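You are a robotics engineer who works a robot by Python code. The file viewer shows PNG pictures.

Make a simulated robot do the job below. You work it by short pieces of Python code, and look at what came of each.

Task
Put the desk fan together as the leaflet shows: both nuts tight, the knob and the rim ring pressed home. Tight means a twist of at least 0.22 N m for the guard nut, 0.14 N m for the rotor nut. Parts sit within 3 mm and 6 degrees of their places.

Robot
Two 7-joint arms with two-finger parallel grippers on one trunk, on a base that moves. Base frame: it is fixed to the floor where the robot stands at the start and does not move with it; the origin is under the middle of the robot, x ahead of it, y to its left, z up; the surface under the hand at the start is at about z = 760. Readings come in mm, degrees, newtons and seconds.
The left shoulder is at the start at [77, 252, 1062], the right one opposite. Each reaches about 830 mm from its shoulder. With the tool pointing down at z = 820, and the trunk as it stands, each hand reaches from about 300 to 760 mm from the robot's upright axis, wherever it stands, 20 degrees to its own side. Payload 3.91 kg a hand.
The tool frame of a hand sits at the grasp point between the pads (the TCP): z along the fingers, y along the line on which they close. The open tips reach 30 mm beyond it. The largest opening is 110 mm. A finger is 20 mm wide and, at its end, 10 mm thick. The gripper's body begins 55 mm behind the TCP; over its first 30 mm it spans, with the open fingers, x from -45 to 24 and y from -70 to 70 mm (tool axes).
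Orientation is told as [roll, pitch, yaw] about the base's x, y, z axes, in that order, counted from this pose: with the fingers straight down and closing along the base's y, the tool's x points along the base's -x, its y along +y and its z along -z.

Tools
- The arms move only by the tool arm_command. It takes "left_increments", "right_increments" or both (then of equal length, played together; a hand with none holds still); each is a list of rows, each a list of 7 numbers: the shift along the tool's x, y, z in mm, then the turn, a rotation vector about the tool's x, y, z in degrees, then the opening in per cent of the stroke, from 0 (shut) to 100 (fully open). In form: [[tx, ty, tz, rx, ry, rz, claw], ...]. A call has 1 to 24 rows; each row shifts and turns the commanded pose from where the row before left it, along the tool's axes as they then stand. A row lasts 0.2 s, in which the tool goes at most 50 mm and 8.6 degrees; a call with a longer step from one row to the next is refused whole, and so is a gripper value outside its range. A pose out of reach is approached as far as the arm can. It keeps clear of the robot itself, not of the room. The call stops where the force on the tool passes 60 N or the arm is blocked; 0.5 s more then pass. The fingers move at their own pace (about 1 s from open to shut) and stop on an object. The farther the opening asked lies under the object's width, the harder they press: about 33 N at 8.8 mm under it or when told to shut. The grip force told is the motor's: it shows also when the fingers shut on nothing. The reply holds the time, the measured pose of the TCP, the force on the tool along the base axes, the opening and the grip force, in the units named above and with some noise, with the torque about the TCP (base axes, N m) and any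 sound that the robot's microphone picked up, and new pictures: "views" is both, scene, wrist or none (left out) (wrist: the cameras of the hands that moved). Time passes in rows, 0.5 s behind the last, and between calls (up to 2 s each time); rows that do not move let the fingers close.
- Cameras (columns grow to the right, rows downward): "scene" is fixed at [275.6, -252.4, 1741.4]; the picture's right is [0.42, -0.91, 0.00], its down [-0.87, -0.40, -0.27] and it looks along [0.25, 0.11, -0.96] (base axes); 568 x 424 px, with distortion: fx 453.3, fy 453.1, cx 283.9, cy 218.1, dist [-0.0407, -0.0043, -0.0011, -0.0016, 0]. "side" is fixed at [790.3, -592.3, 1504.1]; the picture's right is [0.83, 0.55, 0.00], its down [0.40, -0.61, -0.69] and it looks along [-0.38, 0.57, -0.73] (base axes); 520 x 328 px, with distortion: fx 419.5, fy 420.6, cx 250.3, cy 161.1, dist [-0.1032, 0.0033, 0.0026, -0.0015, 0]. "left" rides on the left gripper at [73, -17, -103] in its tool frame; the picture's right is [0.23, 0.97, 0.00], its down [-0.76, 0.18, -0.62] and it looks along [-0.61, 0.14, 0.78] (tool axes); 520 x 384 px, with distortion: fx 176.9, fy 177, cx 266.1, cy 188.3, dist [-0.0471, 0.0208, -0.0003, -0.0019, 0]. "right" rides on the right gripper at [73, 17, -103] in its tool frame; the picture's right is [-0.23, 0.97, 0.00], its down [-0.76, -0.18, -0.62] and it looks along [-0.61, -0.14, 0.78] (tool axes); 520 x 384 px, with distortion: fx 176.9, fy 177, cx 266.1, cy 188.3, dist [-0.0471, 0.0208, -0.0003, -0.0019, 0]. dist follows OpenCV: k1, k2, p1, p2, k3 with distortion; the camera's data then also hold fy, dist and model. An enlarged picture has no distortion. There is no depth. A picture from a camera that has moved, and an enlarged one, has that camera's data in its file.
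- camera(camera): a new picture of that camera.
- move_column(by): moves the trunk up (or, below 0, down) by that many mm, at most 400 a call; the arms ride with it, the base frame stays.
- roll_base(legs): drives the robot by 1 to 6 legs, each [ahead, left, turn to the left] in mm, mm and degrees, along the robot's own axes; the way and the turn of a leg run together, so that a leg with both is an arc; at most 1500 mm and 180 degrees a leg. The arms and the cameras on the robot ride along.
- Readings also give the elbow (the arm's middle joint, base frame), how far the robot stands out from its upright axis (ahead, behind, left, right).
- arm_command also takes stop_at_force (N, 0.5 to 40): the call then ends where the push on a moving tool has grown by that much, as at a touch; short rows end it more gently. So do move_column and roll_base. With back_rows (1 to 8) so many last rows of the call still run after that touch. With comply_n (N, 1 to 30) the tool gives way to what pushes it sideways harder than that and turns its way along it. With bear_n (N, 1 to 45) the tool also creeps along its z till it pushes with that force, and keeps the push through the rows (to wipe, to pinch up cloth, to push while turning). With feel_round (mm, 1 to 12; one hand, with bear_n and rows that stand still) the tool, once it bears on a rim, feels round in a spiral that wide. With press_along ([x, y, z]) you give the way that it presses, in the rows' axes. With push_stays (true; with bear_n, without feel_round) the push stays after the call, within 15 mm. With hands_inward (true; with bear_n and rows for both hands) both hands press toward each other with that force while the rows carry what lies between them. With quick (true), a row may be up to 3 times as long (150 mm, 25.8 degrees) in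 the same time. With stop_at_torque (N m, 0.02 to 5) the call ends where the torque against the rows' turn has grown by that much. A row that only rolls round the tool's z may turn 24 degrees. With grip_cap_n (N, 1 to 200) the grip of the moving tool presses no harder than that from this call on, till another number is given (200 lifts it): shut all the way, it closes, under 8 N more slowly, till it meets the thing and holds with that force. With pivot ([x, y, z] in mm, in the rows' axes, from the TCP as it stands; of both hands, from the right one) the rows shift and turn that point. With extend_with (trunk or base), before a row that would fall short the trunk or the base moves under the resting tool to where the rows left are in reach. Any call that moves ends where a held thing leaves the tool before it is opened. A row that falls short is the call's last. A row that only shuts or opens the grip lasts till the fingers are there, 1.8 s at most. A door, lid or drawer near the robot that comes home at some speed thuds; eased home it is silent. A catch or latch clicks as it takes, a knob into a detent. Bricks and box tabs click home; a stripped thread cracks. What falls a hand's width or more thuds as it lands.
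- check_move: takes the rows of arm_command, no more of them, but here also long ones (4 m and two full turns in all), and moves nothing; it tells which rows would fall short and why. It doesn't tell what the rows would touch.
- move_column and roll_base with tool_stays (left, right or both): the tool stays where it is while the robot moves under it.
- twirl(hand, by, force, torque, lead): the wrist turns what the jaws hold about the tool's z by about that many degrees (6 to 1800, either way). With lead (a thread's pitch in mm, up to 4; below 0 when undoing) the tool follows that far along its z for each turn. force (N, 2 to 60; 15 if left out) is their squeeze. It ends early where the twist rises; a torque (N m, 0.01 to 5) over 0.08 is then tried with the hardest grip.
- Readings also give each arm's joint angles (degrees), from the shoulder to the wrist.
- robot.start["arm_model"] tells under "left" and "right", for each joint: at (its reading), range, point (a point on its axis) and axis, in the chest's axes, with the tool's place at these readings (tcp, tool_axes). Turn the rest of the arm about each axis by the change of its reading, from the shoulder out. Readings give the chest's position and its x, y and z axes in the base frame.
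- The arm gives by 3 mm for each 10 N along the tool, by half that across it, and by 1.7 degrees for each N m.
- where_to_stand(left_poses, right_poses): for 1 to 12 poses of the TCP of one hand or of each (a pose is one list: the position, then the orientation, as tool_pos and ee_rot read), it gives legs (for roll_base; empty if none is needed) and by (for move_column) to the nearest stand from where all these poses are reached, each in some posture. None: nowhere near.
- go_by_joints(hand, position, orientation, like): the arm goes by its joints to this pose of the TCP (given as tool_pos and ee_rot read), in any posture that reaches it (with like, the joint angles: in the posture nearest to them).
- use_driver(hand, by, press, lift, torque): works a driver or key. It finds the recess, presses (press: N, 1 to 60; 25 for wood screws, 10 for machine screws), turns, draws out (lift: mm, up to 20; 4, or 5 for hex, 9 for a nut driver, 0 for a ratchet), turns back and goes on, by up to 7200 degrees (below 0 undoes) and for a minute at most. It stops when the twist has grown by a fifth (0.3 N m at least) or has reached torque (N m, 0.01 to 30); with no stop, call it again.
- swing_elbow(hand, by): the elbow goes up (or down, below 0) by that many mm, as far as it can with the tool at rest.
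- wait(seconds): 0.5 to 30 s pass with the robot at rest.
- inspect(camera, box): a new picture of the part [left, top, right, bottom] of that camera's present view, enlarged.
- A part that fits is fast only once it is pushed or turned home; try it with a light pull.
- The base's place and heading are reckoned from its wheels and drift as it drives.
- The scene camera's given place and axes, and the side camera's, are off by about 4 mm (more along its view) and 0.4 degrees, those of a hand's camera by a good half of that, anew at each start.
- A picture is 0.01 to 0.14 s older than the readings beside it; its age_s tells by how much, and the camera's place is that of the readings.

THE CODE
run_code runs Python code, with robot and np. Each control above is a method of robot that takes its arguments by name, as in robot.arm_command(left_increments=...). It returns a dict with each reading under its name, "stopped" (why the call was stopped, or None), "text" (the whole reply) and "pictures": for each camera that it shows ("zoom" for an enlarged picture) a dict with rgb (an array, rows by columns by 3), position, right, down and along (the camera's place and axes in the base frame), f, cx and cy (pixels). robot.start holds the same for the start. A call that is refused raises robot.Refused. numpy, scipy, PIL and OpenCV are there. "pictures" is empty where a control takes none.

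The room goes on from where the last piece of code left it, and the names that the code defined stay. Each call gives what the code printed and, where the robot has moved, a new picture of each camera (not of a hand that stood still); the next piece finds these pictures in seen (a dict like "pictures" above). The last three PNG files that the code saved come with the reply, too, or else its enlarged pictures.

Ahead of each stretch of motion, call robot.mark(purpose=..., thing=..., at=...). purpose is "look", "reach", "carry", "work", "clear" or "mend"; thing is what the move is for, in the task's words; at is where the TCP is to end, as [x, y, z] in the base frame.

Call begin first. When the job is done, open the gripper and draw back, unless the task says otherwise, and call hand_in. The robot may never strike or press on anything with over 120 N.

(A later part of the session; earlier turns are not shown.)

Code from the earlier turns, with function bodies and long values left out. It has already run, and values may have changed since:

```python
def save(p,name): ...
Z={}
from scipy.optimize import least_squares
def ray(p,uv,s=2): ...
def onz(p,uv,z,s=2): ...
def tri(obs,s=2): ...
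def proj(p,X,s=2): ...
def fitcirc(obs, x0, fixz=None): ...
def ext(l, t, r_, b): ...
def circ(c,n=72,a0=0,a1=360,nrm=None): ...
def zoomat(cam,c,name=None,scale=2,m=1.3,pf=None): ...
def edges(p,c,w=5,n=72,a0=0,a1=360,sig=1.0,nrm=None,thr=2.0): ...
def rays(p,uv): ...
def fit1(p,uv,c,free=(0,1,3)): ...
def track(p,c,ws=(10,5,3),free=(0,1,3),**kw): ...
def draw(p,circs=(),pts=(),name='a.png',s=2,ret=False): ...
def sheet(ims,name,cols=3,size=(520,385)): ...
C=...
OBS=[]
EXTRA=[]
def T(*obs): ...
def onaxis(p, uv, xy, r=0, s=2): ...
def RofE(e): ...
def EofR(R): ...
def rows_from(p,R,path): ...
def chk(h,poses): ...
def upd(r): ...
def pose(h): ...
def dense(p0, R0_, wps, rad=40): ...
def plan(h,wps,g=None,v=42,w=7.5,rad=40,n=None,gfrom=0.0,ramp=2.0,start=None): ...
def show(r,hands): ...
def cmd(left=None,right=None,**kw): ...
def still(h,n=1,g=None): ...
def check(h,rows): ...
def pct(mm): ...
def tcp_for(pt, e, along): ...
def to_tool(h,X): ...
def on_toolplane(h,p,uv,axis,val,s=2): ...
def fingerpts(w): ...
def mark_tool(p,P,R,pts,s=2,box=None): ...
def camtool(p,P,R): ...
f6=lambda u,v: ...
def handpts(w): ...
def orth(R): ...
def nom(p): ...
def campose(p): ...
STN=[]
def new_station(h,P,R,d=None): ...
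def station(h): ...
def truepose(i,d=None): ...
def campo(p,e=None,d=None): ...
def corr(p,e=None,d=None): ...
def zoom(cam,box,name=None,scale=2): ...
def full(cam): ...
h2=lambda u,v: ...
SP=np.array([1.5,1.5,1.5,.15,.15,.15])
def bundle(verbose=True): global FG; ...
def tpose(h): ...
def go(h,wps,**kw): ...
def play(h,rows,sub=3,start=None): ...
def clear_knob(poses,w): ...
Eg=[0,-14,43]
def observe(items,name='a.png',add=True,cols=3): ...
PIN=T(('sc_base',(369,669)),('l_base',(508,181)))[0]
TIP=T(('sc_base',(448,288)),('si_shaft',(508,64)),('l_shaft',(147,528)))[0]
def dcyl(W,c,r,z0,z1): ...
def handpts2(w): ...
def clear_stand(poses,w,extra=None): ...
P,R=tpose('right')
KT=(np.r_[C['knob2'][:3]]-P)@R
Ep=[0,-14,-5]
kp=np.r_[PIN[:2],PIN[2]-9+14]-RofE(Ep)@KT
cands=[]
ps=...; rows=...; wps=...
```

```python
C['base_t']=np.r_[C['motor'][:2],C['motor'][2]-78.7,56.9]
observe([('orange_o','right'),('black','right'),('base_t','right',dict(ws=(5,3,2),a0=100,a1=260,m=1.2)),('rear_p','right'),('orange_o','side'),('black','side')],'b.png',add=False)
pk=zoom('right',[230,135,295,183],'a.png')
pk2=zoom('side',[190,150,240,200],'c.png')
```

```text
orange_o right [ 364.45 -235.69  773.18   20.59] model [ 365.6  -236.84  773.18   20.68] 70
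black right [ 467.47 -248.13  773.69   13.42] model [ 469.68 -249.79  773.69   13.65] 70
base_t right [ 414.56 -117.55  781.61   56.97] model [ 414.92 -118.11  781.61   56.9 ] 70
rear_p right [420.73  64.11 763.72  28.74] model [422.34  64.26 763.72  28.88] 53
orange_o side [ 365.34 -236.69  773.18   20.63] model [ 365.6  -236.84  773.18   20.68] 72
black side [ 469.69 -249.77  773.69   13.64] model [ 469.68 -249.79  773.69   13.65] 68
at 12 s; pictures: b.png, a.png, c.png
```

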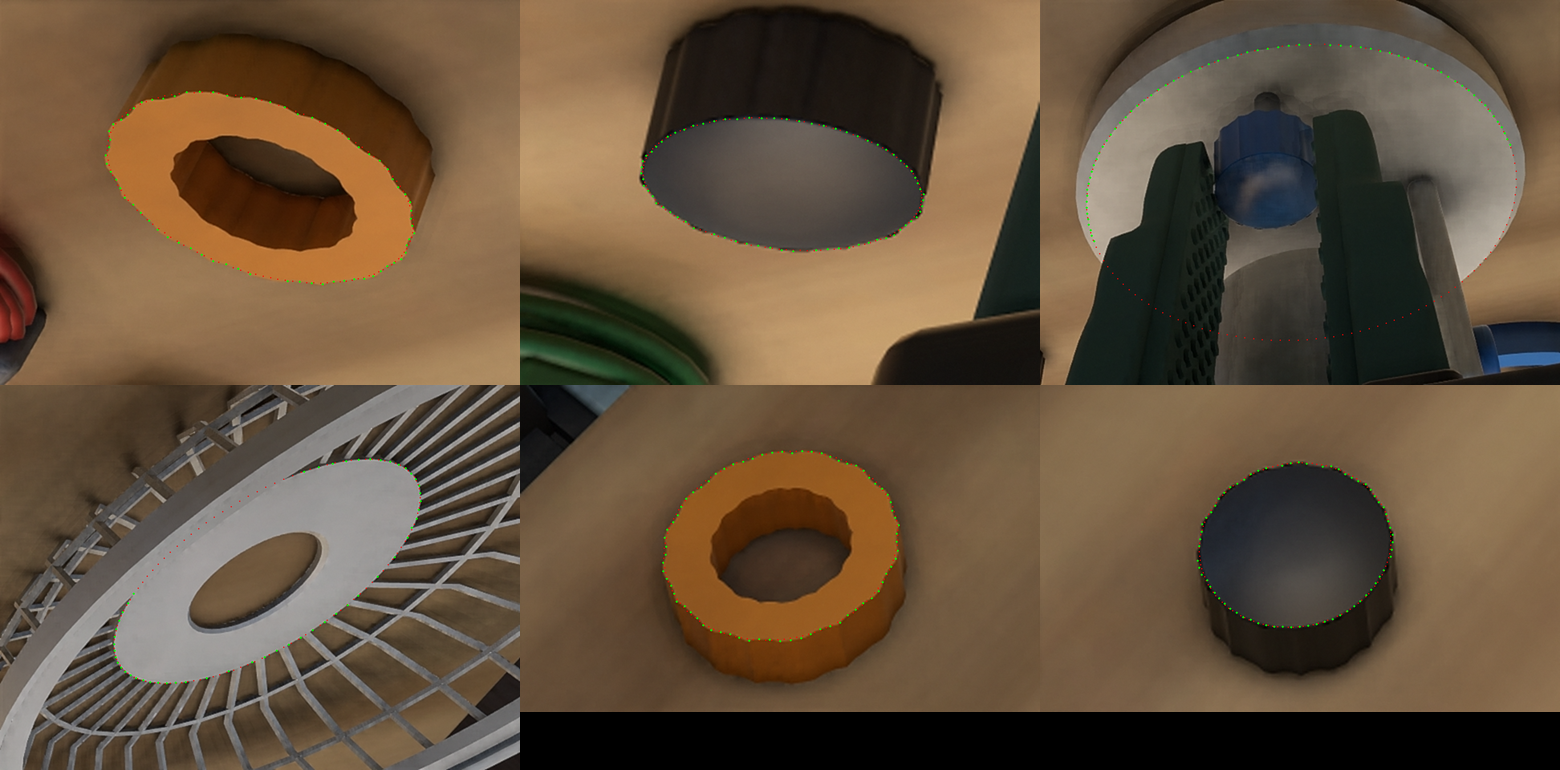

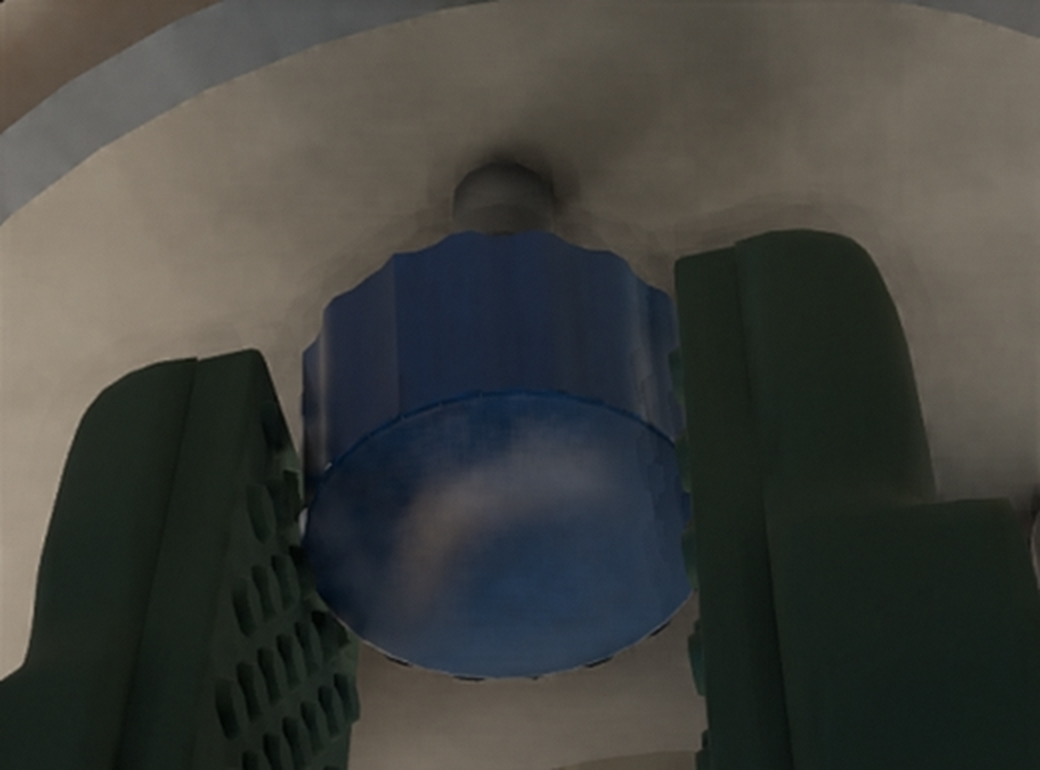

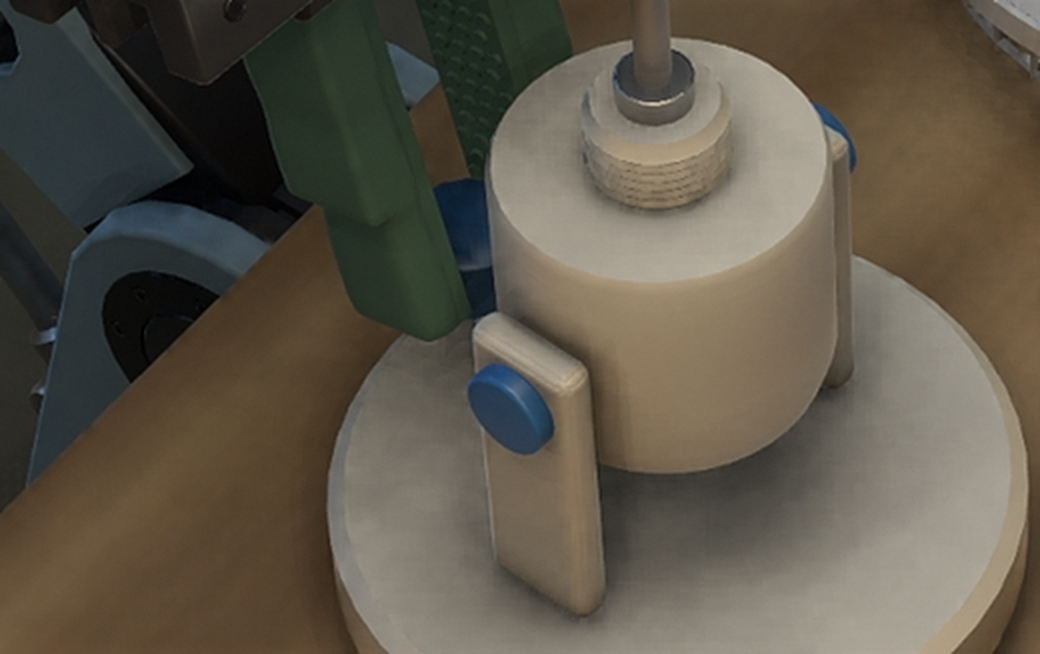

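```python
observe([('orange_o','right'),('black','right'),('base_t','right',dict(ws=(5,3,2),a0=100,a1=260,m=1.2)),('rear_p','right')],'b.png')
for k in('sc_base','si_base','l_base'):
    c,uv=track(Z[k],C['base_t'],ws=(3,2,2));print(k,c,len(uv));OBS.append(('base_t',Z[k],uv))
EXTRA.append(lambda Cx:(Cx['base_t'][:2]-Cx['motor'][:2])/.1)
bundle()
cZ={k:corr(v) for k,v in Z.items()}
PIN=T(('sc_base',(369,669)),('l_base',(508,181)))[0];print('PIN',PIN)
P,R=tpose('right');KT=(C['knob2'][:3]-truepose(station('right')-1)[0])@truepose(station('right')-1)[1] if 0 else KT
kt=P+R@KT
c,uv=track(pk,np.r_[kt,10.72],ws=(10,5,3),free=(0,1),thr=1);print('pred',kt,'fit',c)
c2,_=fit1(pk,uv,c,free=(0,1,2));print('free z',c2)
pb=np.array([h2(454,200),h2(465,176),h2(502,161),h2(540,174),h2(555,198)])
print('pin foot',fit1(pk,pb[1:4],np.r_[PIN[:2],C['base_t'][2],3.0],free=(0,1)))
draw(pk,[c,np.r_[c[:2],c[2]-14,11],np.r_[PIN[:2],C['base_t'][2],3],np.r_[PIN,3]],[uv],'a.png')
```

```text
orange_o right [ 364.45 -235.69  773.18   20.59] model [ 365.6  -236.84  773.18   20.68] 70
black right [ 467.47 -248.13  773.69   13.42] model [ 469.68 -249.79  773.69   13.65] 71
base_t right [ 414.57 -117.55  781.61   56.98] model [ 414.92 -118.11  781.61   56.9 ] 71
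rear_p right [420.73  64.11 763.72  28.74] model [422.34  64.26 763.72  28.88] 53
sc_base [ 415.06 -117.87  781.61   56.88] 62
si_base [ 413.88 -117.03  781.61   57.41] 56
l_base [ 415.09 -118.38  781.61   56.92] 58
scene [-0.65  1.6   1.64  0.02  0.04  0.08] +- [1.29 1.13 2.23 0.06 0.07 0.09]
side [ 0.27  1.24  0.86 -0.14  0.1  -0.04] +- [1.17 1.02 2.02 0.05 0.07 0.08]
left [-0.16 -0.1   4.26  0.08 -0.08  0.01] +- [0.39 0.49 0.67 0.12 0.12 0.1 ]
right [ 3.03 -2.69 -3.23  0.    0.3   0.1 ] +- [0.28 0.43 0.61 0.08 0.09 0.09]
base_t [ 414.86 -118.12  782.23   56.89] +- [0.72 0.71 0.97 0.14]
black [ 469.67 -249.96  773.36   13.64] +- [0.69 0.69 0.98 0.04]
hub [594.5  -83.36 786.06  16.95] +- [0.76 0.74 0.97 0.05]
knob [ 571.36 -251.41  773.23   10.71] +- [0.71 0.69 0.98 0.04]
knob2 [ 665.6  -267.28  773.21   10.73] +- [0.82 0.75 0.99 0.04]
motor [ 414.89 -118.16  859.78   26.94] +- [0.71 0.7  0.9  0.07]
orange_o [ 365.65 -237.04  772.9    20.69] +- [0.75 0.72 0.98 0.06]
rear_o [422.24  64.24 794.93  71.25] +- [0.83 0.95 0.98 0.19]
rear_p [422.32  64.27 762.9   28.9 ] +- [0.83 0.95 1.02 0.08]
ring_o [594.44 -83.24 773.79  74.73] +- [0.76 0.75 0.99 0.19]
st 0 left [ 429.1   48.2 1065.7] [-0.1  -0.   -0.53  0.01  0.04 -0.09] +- [0.85 0.91 0.88 0.12 0.12 0.11]
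st 1 right [ 474.9 -364.2 1083.1] [ 0.07  0.69 -0.76 -0.13 -0.07  0.06] +- [0.74 0.79 0.78 0.08 0.08 0.08]
st 2 right [ 565.5 -253.1  833.3] [ 0.36 -0.39 -0.02  0.07 -0.06 -0.02] +- [0.7  0.7  0.75 0.08 0.09 0.08]
st 3 right [ 661.3 -272.5  820.9] [-0.19  0.22  0.64  0.04  0.13  0.01] +- [0.8  0.75 0.76 0.08 0.08 0.08]
st 5 right [ 363.4 -113.2  832.7] [ 0.26 -0.29  1.23 -0.03 -0.06  0.  ] +- [0.76 0.73 0.74 0.08 0.09 0.08]
rms [0.09, 0.14, 0.09, 0.07, 0.07, 0.04, 0.04, 0.08, 0.1, 0.05, 0.19, 0.19, 0.08, 0.03, 0.11, 0.06, 0.09, 0.09, 0.1, 0.11, 0.14, 0.13, 0.18, 0.13, 0.09, 0.04, 0.06, 0.04, 0.08, 0.07, 0.1, 0.18, 0.13, 0.06, 0.06, 0.07, 0.3, 0.1]
finger [ 9.39  0.78 29.32] [ 0.3 -0.7 -0.2  1.2 -0.2  0.1  0.1 -0.6 -0.1  0.4 -0.1 -0.9 -0.1  0.2  0.3 -1.1  1.7  0.8  0.2  0.6  0.1 -0.4 -0.7 -0.5  0.1 -0.5 -0.5  0.9]
PIN [ 372.14 -114.11  790.22]
pred [ 370.16 -114.08  812.29] fit [ 370.08 -114.35  812.29   10.72]
free z [ 370.52 -114.46  811.84   10.72]
pin foot (array([ 372.14, -113.93,  782.23,    3.  ]), array([-0.01,  0.02, -0.01]))
at 12 s; pictures: b.png, a.png
```

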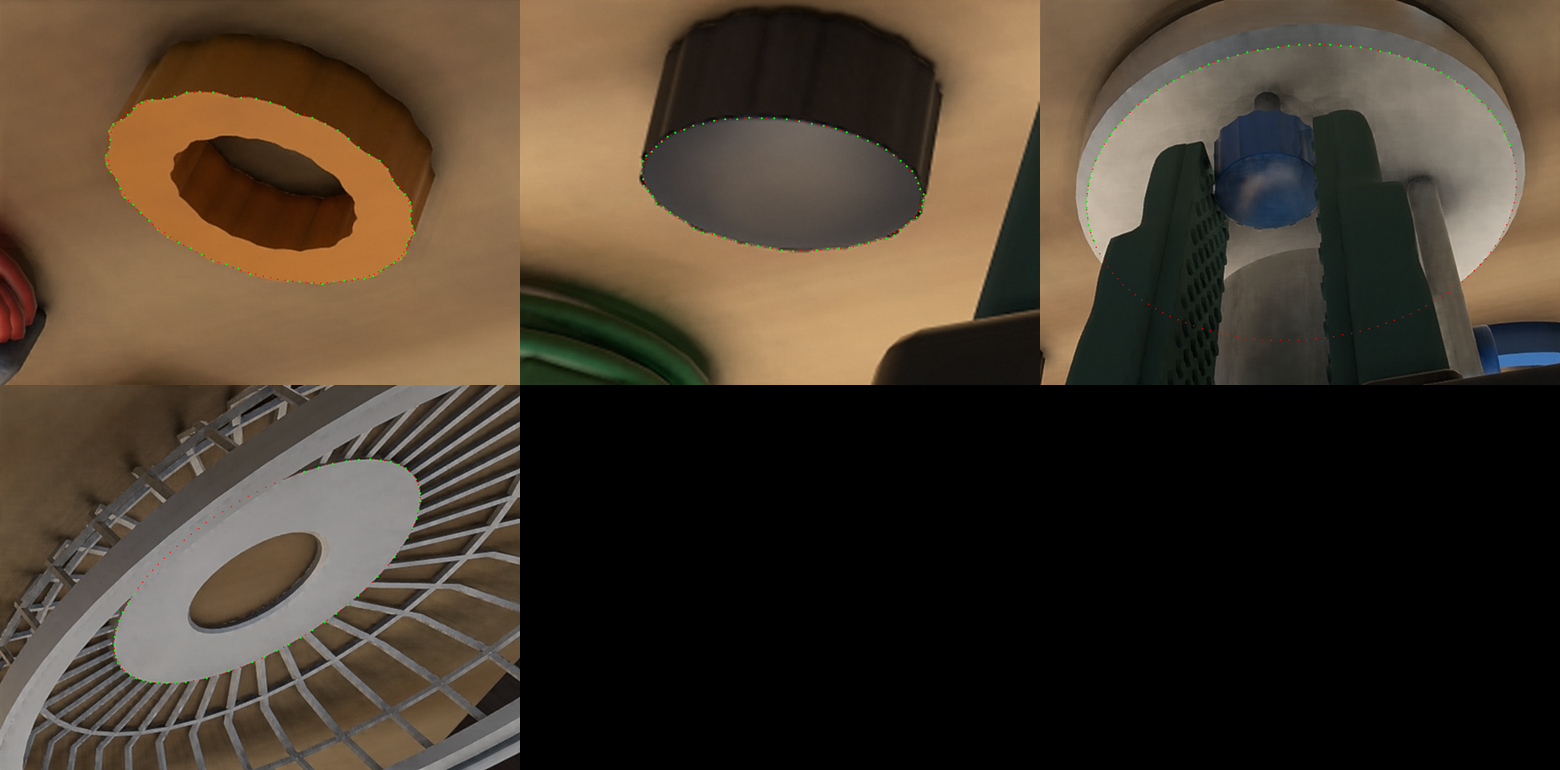

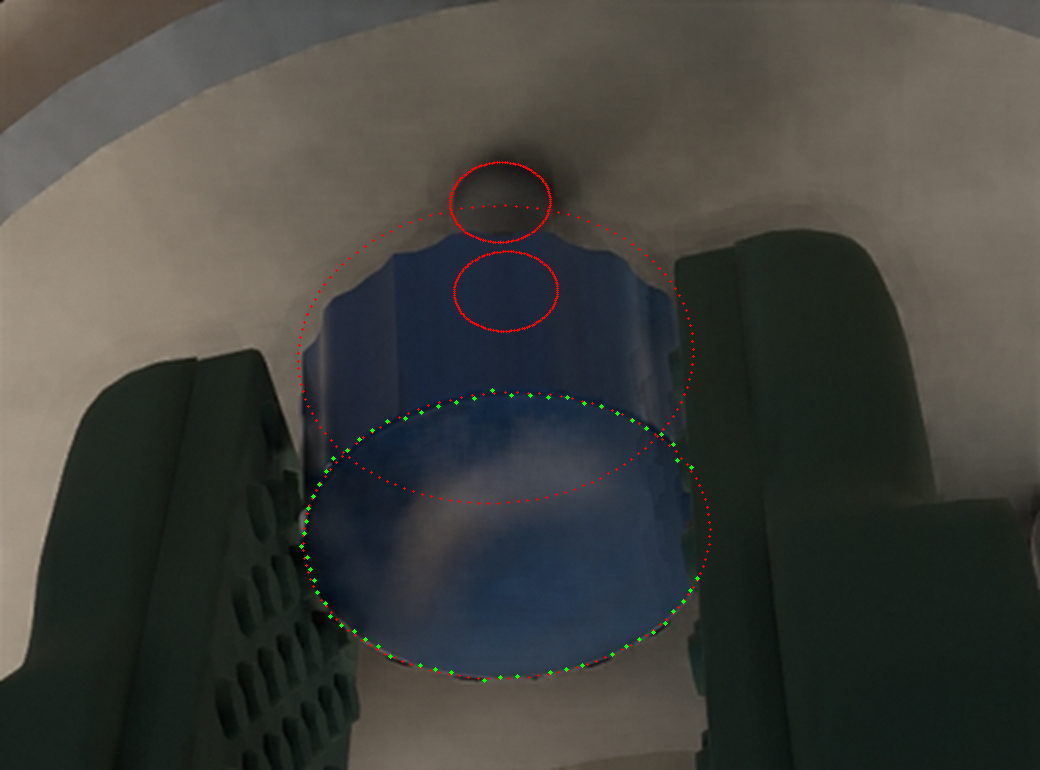

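```python
P,R=tpose('right');KT=(c[:3]-P)@R
tgt=np.r_[372.14,-114.0,PIN[2]+12+1.5]-R@KT
robot.mark(purpose='carry',thing='knob',at=[float(x) for x in tgt-[0,0,9.5]])
r=cmd(right=go('right',[(tgt,None)],n=3))
P,R=tpose('right');print('knob top now',P+R@KT)
```

```text
t 13.3 stopped: None
right pos [365.1, -114.0, 825.3] rot [-0.1, -13.8, -4.7] F [0.5, 0.8, 0.6] T [0.04, 0.03, -0.01] w 20.7 gf 32.8 q [-58.6, 146.6, 79.9, 138.1, 68.4, -88.6, 111.0]
  > right joints allow a turn about the tool's z of: [60.0, -280.0]
knob top now [ 371.74 -115.14  804.88]
at 13 s; pictures: scene, right, side
```

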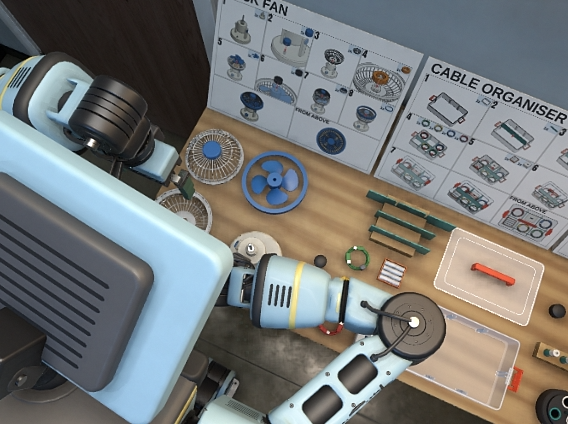

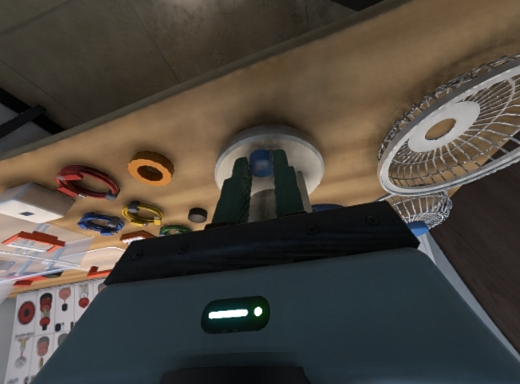

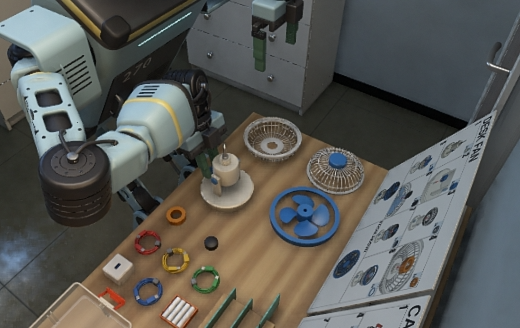

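```python
P,R=tpose('right')
a=np.r_[372.14,-114.0,803.0]-R@KT;b=np.r_[372.14,-114.0,793.5]-R@KT
rows=rows_from(P,R,[(a,R,0)]+[(a+(b-a)*t,R,0) for t in np.linspace(0,1,6)[1:]])
robot.mark(purpose='carry',thing='knob',at=[float(x) for x in b])
r=cmd(right=rows,stop_at_force=6)
P,R=tpose('right');print('knob top now',P+R@KT)
```

```text
t 14.7 stopped: stopped in row 4 (right hand): the force on the tool changed by as much as was asked; the commanded pose now lies on the row's line, as far along as the tool got
right pos [366.1, -113.1, 824.4] rot [-0.2, -13.8, -4.7] F [0.5, -0.7, 1.2] T [-0.01, -0.03, 0.01] w 20.7 gf 33.2 q [-59.6, 146.7, 80.4, 137.8, 67.9, -89.1, 110.8]
  > right joints allow a turn about the tool's z of: [60.0, -280.0]
  > stopped in row 4 (right hand): the force on the tool changed by as much as was asked; the commanded pose now lies on the row's line, as far along as the tool got
knob top now [ 372.74 -114.28  803.98]
at 15 s; pictures: scene, side
```

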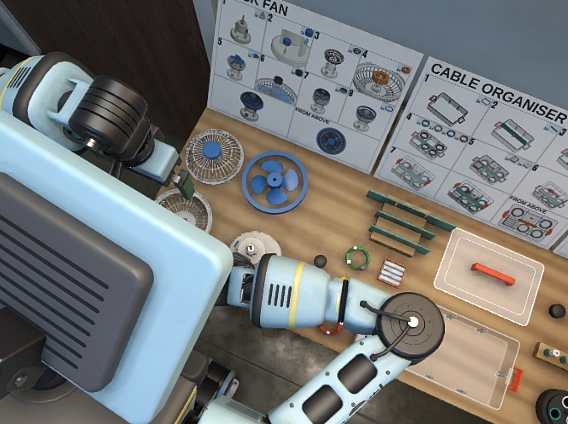

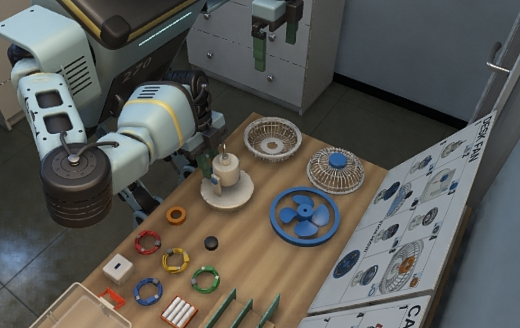

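```python
observe([('orange_o','right'),('black','right'),('base_t','right',dict(ws=(5,3,2),a0=100,a1=260,m=1.2))],'b.png')
bundle(False);print(STN[-1])
pk=zoom('right',[230,135,295,183])
P,R=tpose('right');kt=P+R@KT
c,uv=track(pk,np.r_[kt,10.72],ws=(10,5,3),free=(0,1),thr=1);print('pred',kt,'fit',c)
draw(pk,[c,np.r_[c[:2],c[2]-12,11],np.r_[PIN[:2],C['base_t'][2],3]],[uv],'a.png')
```

```text
orange_o right [ 367.73 -240.74  772.9    21.09] model [ 365.65 -237.04  772.9    20.69] 69
black right [ 469.07 -250.01  773.36   13.98] model [ 469.67 -249.96  773.36   13.64] 17
base_t right [ 417.61 -119.69  782.23   57.77] model [ 414.86 -118.12  782.23   56.89] 71
{'h': 'right', 'P': array([ 366.1, -113.1,  824.4]), 'R': array([[-0.97,  0.08,  0.24],
       [ 0.08,  1.  , -0.02],
       [-0.24, -0.  , -0.97]]), 'd': array([-0.41,  0.67, -0.44,  0.01, -0.48, -0.07])}
pred [ 372.22 -113.31  802.36] fit [ 372.37 -113.3   802.36   10.72]
at 15 s; pictures: b.png, a.png
```

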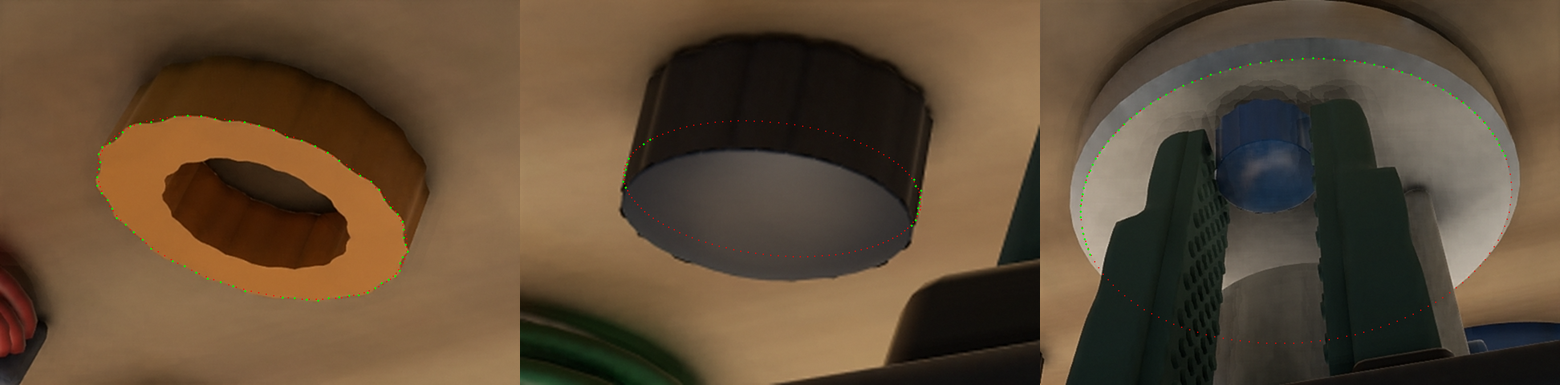

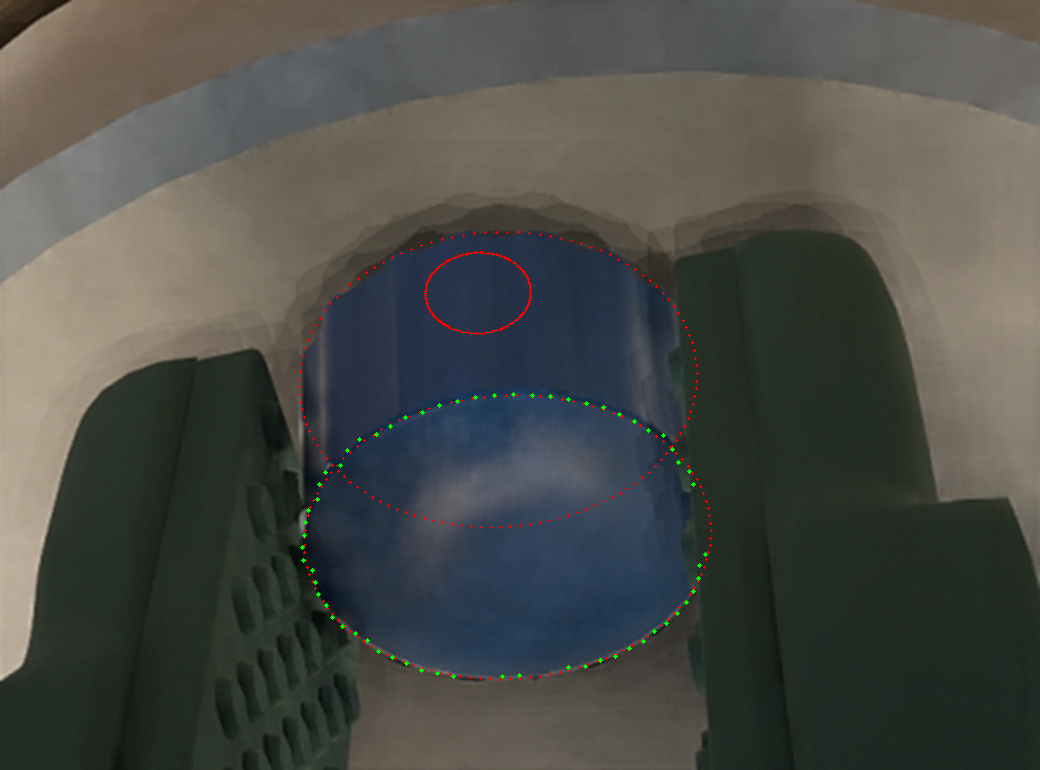

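```python
del OBS[-3:]
STN[-1]['d']=STN[-2]['d'].copy();bundle(False)
print('camera-derived',campose(pk)[0],EofR(campose(pk)[1]))
r=upd(robot.wait(seconds=0.5));show(r,['right'])
print('camera-derived',campose(full('right'))[0])
def resect(h,items,name='b.png'):
    # pose of the present station from known circles (not added to the big fit)
    s=station(h);pics=[]
    for it in items:
        k=it[0];kw=dict(it[1]) if len(it)>1 else {}
        pics.append((k,zoomat(h,C[k],m=kw.pop('m',1.9 if C[k][3]<40 else 1.15)),kw))
    for ws in[(14,7,3),(5,3)]:
        ob=[]
        for k,p,kw in pics:
            kw=dict(kw);w2=kw.pop('ws',ws);c,uv=track(p,C[k],ws=w2,**kw)
            ob.append((k,p,uv,c))
        def res(d):
            out=[d/SP*.5]
            for k,p,uv,_ in ob:
                o,R=campo(p,None,d);xy=np.c_[(uv[:,0]-p['cx'])/p['f'],(uv[:,1]-p['cy'])/p['f'],np.ones(len(uv))]@R.T;c=C[k]
                X=o+xy*((c[2]-o[2])/xy[:,2])[:,None];r_=(np.hypot(X[:,0]-c[0],X[:,1]-c[1])-c[3])/.5
                out.append(r_/np.sqrt(np.sqrt(1+r_*r_)))
            return np.concatenate(out)
        STN[s]['d']=least_squares(res,STN[s]['d']).x
    for k,p,uv,_ in ob: print(k,fit1(p,uv,C[k])[0]-C[k],len(uv))
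    print('station',STN[s]['d'])
    sheet([draw(p,[C[k]],[uv],ret=True) for k,p,uv,_ in ob],name,min(3,len(ob)))
    return [(k,p,uv) for k,p,uv,_ in ob]
ob=resect('right',[('orange_o',),('black',),('base_t',dict(ws=(5,3,2),a0=100,a1=260,m=1.2))])
P,R=tpose('right');print(P+R@KT)
```

```text
camera-derived [ 363.1  -111.01  823.69] [ -0.11 -13.96  -4.86]
t 15.2 stopped: None
right pos [366.0, -113.1, 824.4] rot [-0.2, -13.8, -4.7] F [0.5, -0.5, -0.3] T [-0.04, -0.05, -0.01] w 20.7 gf 33.2 q [-59.6, 146.7, 80.4, 137.8, 67.9, -89.1, 110.8]
camera-derived [ 363.09 -111.11  823.67]
orange_o [-0.14  0.04  0.    0.05] 70
black [-0.13  0.26  0.   -0.01] 21
base_t [-0.11  0.01  0.   -0.1 ] 72
station [-0.41  0.68 -0.86  0.03 -0.38 -0.09]
[ 372.19 -113.29  801.93]
at 15 s; pictures: scene, side, b.png
```

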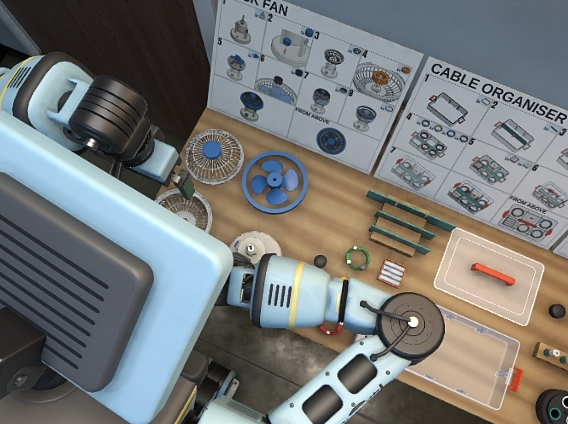

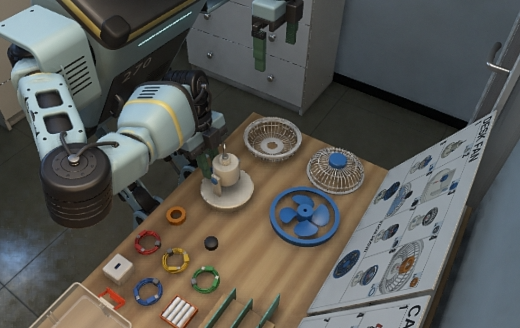

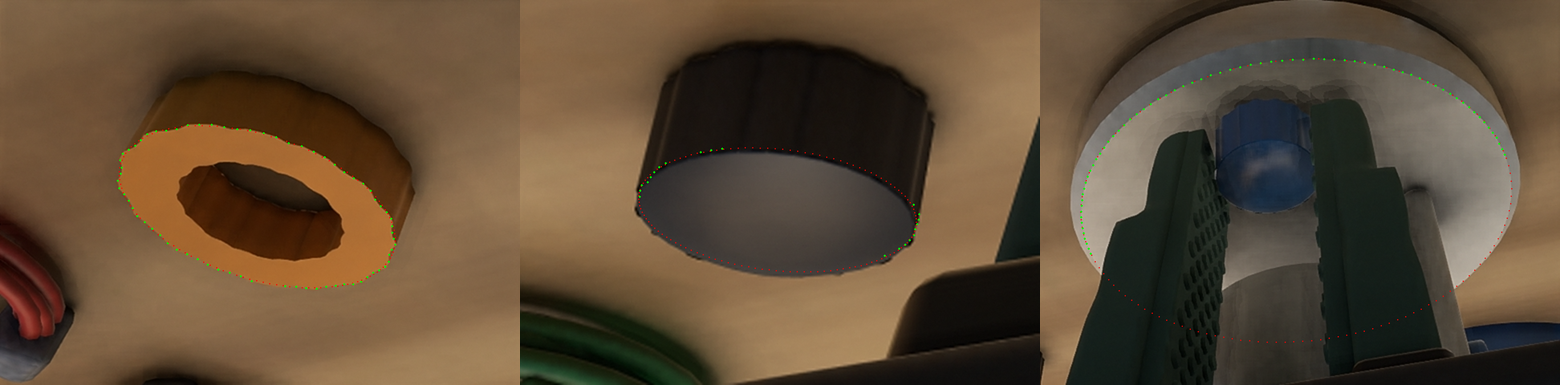

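```python
def down_in_tool(h): return [float(x) for x in tpose(h)[1].T@np.array([0,0,-1.])]
P,R=tpose('right')
robot.mark(purpose='work',thing='knob',at=[float(x) for x in P-[0,0,8]])
r=cmd(right=still('right',5),bear_n=25,feel_round=2,press_along=down_in_tool('right'))
P,R=tpose('right');print(P+R@KT)
pk=zoom('right',[230,135,295,183],'a.png')
```

```text
t 17.7 stopped: stopped in row 5 (right hand): it sank and bears again, or is held from two sides; the commanded pose is now the measured one
right pos [366.0, -113.1, 816.7] rot [0.2, -14.6, -4.9] F [-0.7, 0.2, 1.5] T [0.02, 0.03, -0.02] w 20.7 gf 33.1 q [-59.8, 146.5, 78.8, 138.0, 65.8, -88.1, 111.2]
  > right joints allow a turn about the tool's z of: [60.0, -280.0]
  > the right tool went since the first touch: [0.5, -0.9, -6.6]
  > heard: snap
  > stopped in row 5 (right hand): it sank and bears again, or is held from two sides; the commanded pose is now the measured one
[ 372.4  -113.19  794.32]
at 18 s; pictures: scene, right, side, a.png
```

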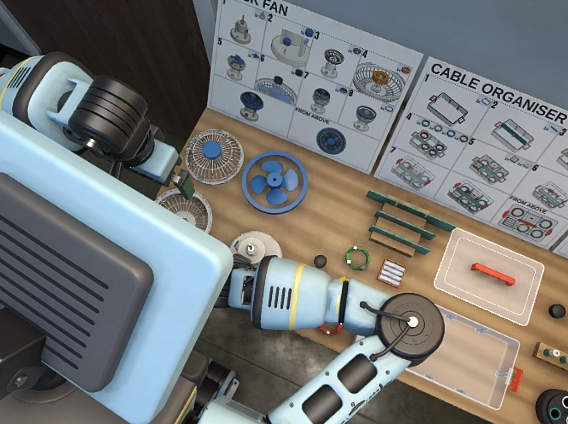

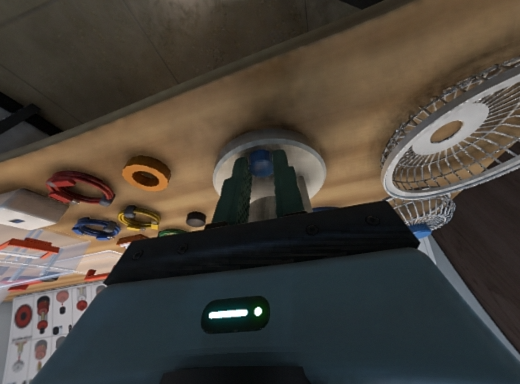

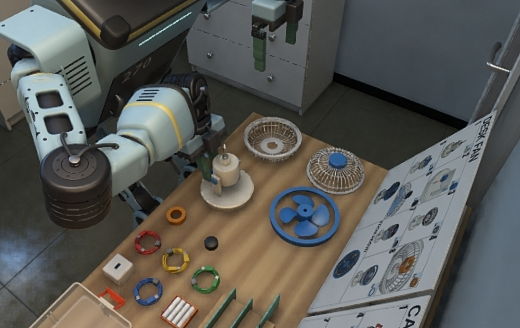

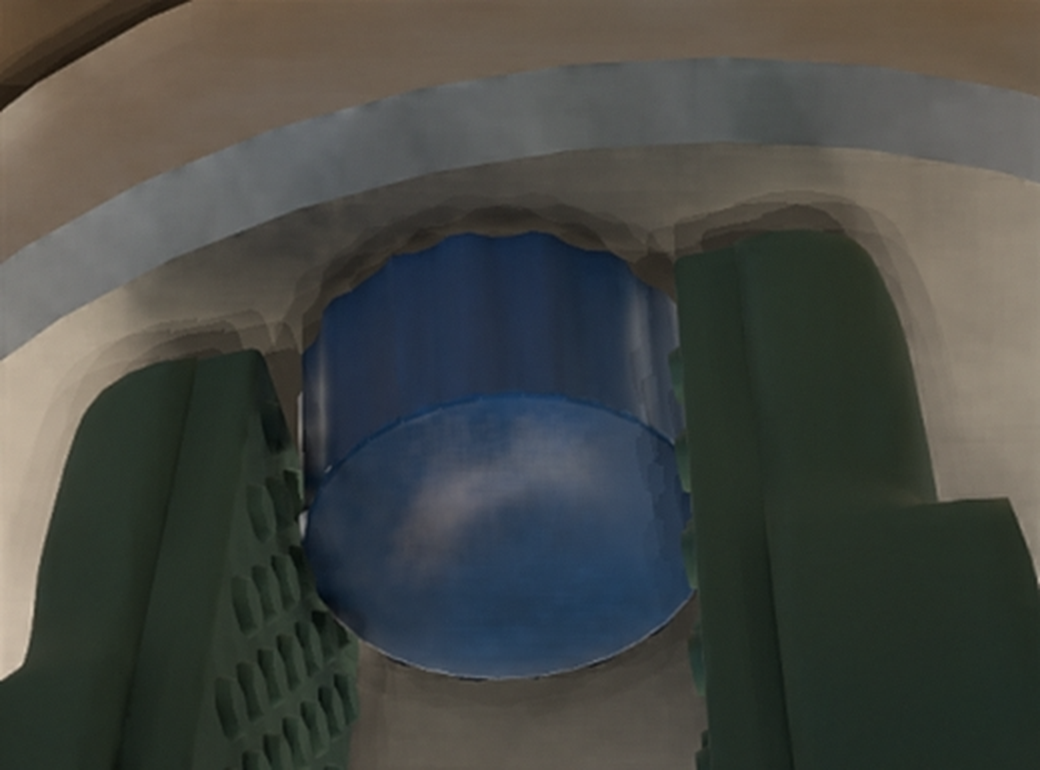

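```python
fs=full('scene');print('red',onz(corr(fs),(330,321),768,1),'yellow',onz(corr(fs),(344,290),768,1))
STN[station('right')]['d']=np.array([.2,-.2,.8,0,0,0])
P,R=tpose('right')
og=np.r_[C['orange_o'][:2],793.6];E0=[0,0,0]
rg=np.r_[C['rear_o'][0],C['rear_o'][1]+66.1,814]
rel=still('right',2,pct(36))
rowsR=go('right',[(P+[-8,0,26],None),([357,-150,846],[0,-12,6]),([360,-200,842],[0,-5,6]),(og+[0,0,36],E0)],g=pct(36),rad=18,v=26,w=5)
for i,rw in enumerate(rowsR):
    if i>=len(rowsR)-3: rw[6]=pct(60)
ps=play('right',rowsR);print(len(rowsR),clear_stand(ps,36)[:-9].min(),clear_stand(ps,60)[-9:].min())
print('at nut',clear_stand([(og,RofE(E0))],60))
rowsL=go('left',[(rg+[0,-8,110],E0),(rg+[0,0,34],E0)],g=pct(28),rad=50,n=len(rowsR)+2)
check('right',rel+rowsR);check('left',rowsL);print(np.abs(np.array(rowsL)[:,:3]).max())
```

```text
red [ 361.46 -319.26  768.  ] yellow [ 433.64 -321.04  768.  ]
9 12.902930277352208 19.33744785538084
at nut [8.5]
11 rows: every row is in reach
11 rows: every row is in reach
25.79411752542876
at 18 s; pictures: scene, side
```

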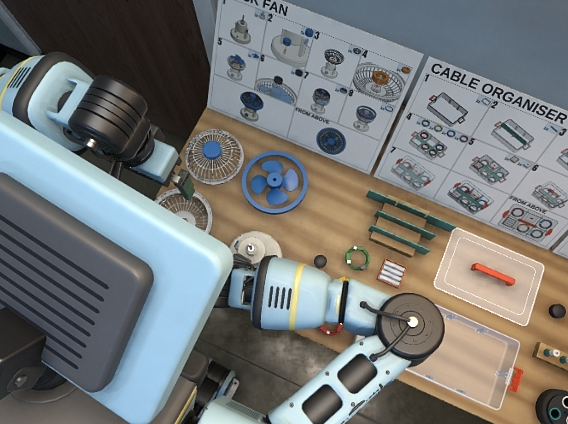

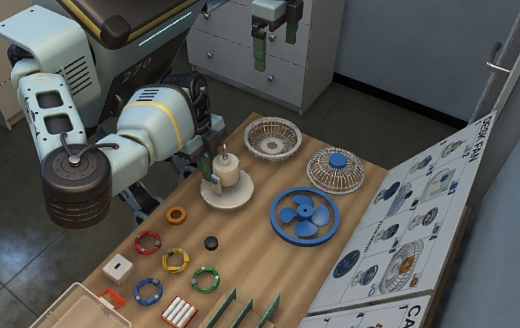

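```python
P,R=tpose('right')
up=P+[-8,0,26]
robot.mark(purpose='clear',thing='knob',at=[float(x) for x in up])
r=cmd(right=still('right',2,pct(36))+go('right',[(up,None)],g=pct(36),v=16))
rowsR=go('right',[([357,-150,846],[0,-12,6]),([360,-200,842],[0,-5,6]),(og+[0,0,36],E0)],g=pct(60),gfrom=.55,rad=18,n=9)
rowsL=go('left',[(rg+[0,-8,110],E0),(rg+[0,0,34],E0)],g=pct(28),rad=50,n=9)
ps=play('right',rowsR);a=min(clear_stand(ps[:14],36).min(),clear_stand(ps[14:],60).min());print(a)
if a>10:
    robot.mark(purpose='reach',thing='rear guard and guard nut',at=[float(x) for x in rg])
    r=cmd(left=rowsL,right=rowsR)
```

```text
t 19.6 stopped: None
right pos [357.5, -113.6, 842.6] rot [0.2, -14.7, -4.9] F [-0.5, 0.2, 0.5] T [0.01, -0.03, 0.04] w 35.8 gf 0.2 q [-56.5, 146.6, 81.2, 140.2, 70.6, -89.5, 112.7]
  > right joints allow a turn about the tool's z of: [60.0, -280.0]
14.234232297003558
t 21.9 stopped: None
left pos [422.0, 131.4, 847.4] rot [0.2, -0.2, 0.0] F [-0.3, -0.5, 0.4] T [-0.01, -0.03, 0.01] w 28.1 gf 0.2 q [119.1, 38.0, -89.7, 121.6, -93.4, 89.9, -96.4]
right pos [364.6, -237.0, 828.8] rot [-0.1, 0.3, 0.1] F [0.7, -0.4, -0.6] T [0.01, -0.02, 0.03] w 60.1 gf 0.1 q [-45.8, 121.0, 68.5, 137.0, 86.0, -78.0, 77.3]
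  > left joints allow a turn about the tool's z of: [70.0, -270.0]
  > right joints allow a turn about the tool's z of: [90.0, -250.0]
at 22 s; pictures: scene, right, left, side
```

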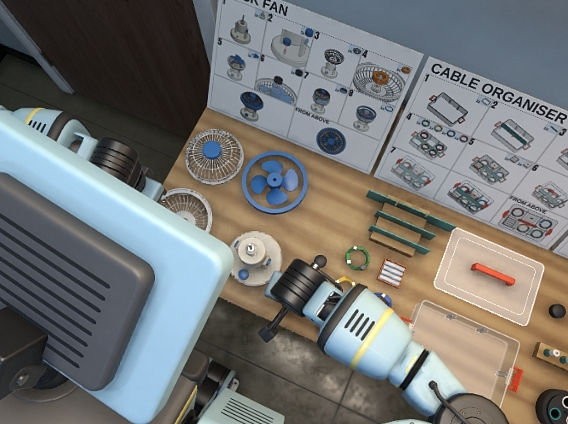

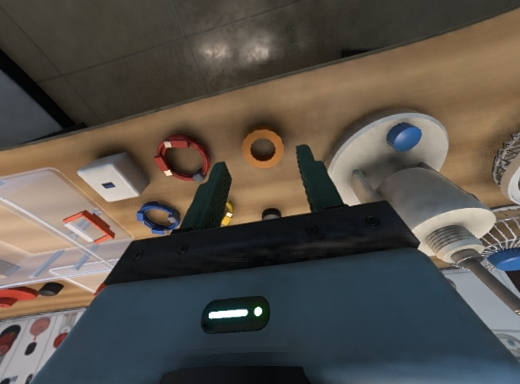

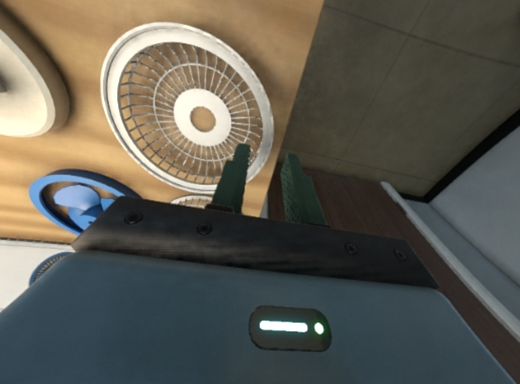

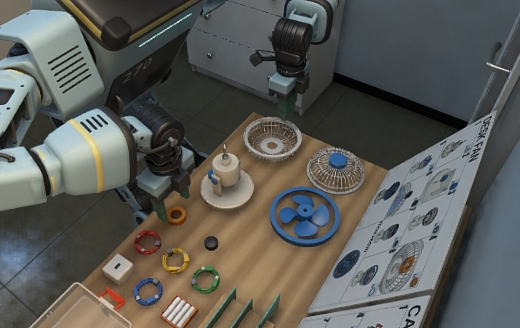

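```python
observe([('motor','scene',dict(ws=(8,4,3))),('motor','side',dict(ws=(8,4,3))),('rear_p','side',dict(ws=(6,3))),('orange_o','side',dict(ws=(6,3,2)))],'c.png',add=False)
obL=resect('left',[('rear_p',dict(m=1.5)),('rear_o',dict(ws=(4,2,2)))],'a.png')
obR=resect('right',[('orange_o',),('base_t',dict(ws=(6,3,2),a0=100,a1=260,m=1.2))],'b.png')
print(tpose('left')[0],tpose('right')[0])
```

```text
motor scene [ 415.03 -118.13  859.78   26.93] model [ 414.89 -118.16  859.78   26.94] 72
motor side [ 415.23 -118.15  859.78   26.94] model [ 414.89 -118.16  859.78   26.94] 70
rear_p side [422.36  64.16 762.9   28.88] model [422.32  64.27 762.9   28.9 ] 71
orange_o side [ 365.56 -236.83  772.9    20.57] model [ 365.65 -237.04  772.9    20.69] 65
rear_p [-0.02  0.02  0.    0.01] 72
rear_o [ 0.02 -0.02  0.   -0.01] 66
station [ 0.2  -0.61  0.31  0.02  0.19  0.  ]
orange_o [-0.06  0.1   0.    0.02] 72
base_t [-0.05 -0.02  0.   -0.04] 65
station [ 0.65 -0.47  0.29  0.06  0.08  0.07]
[422.2  130.79 847.71] [ 365.25 -237.47  829.09]
at 22 s; pictures: c.png, a.png, b.png
```

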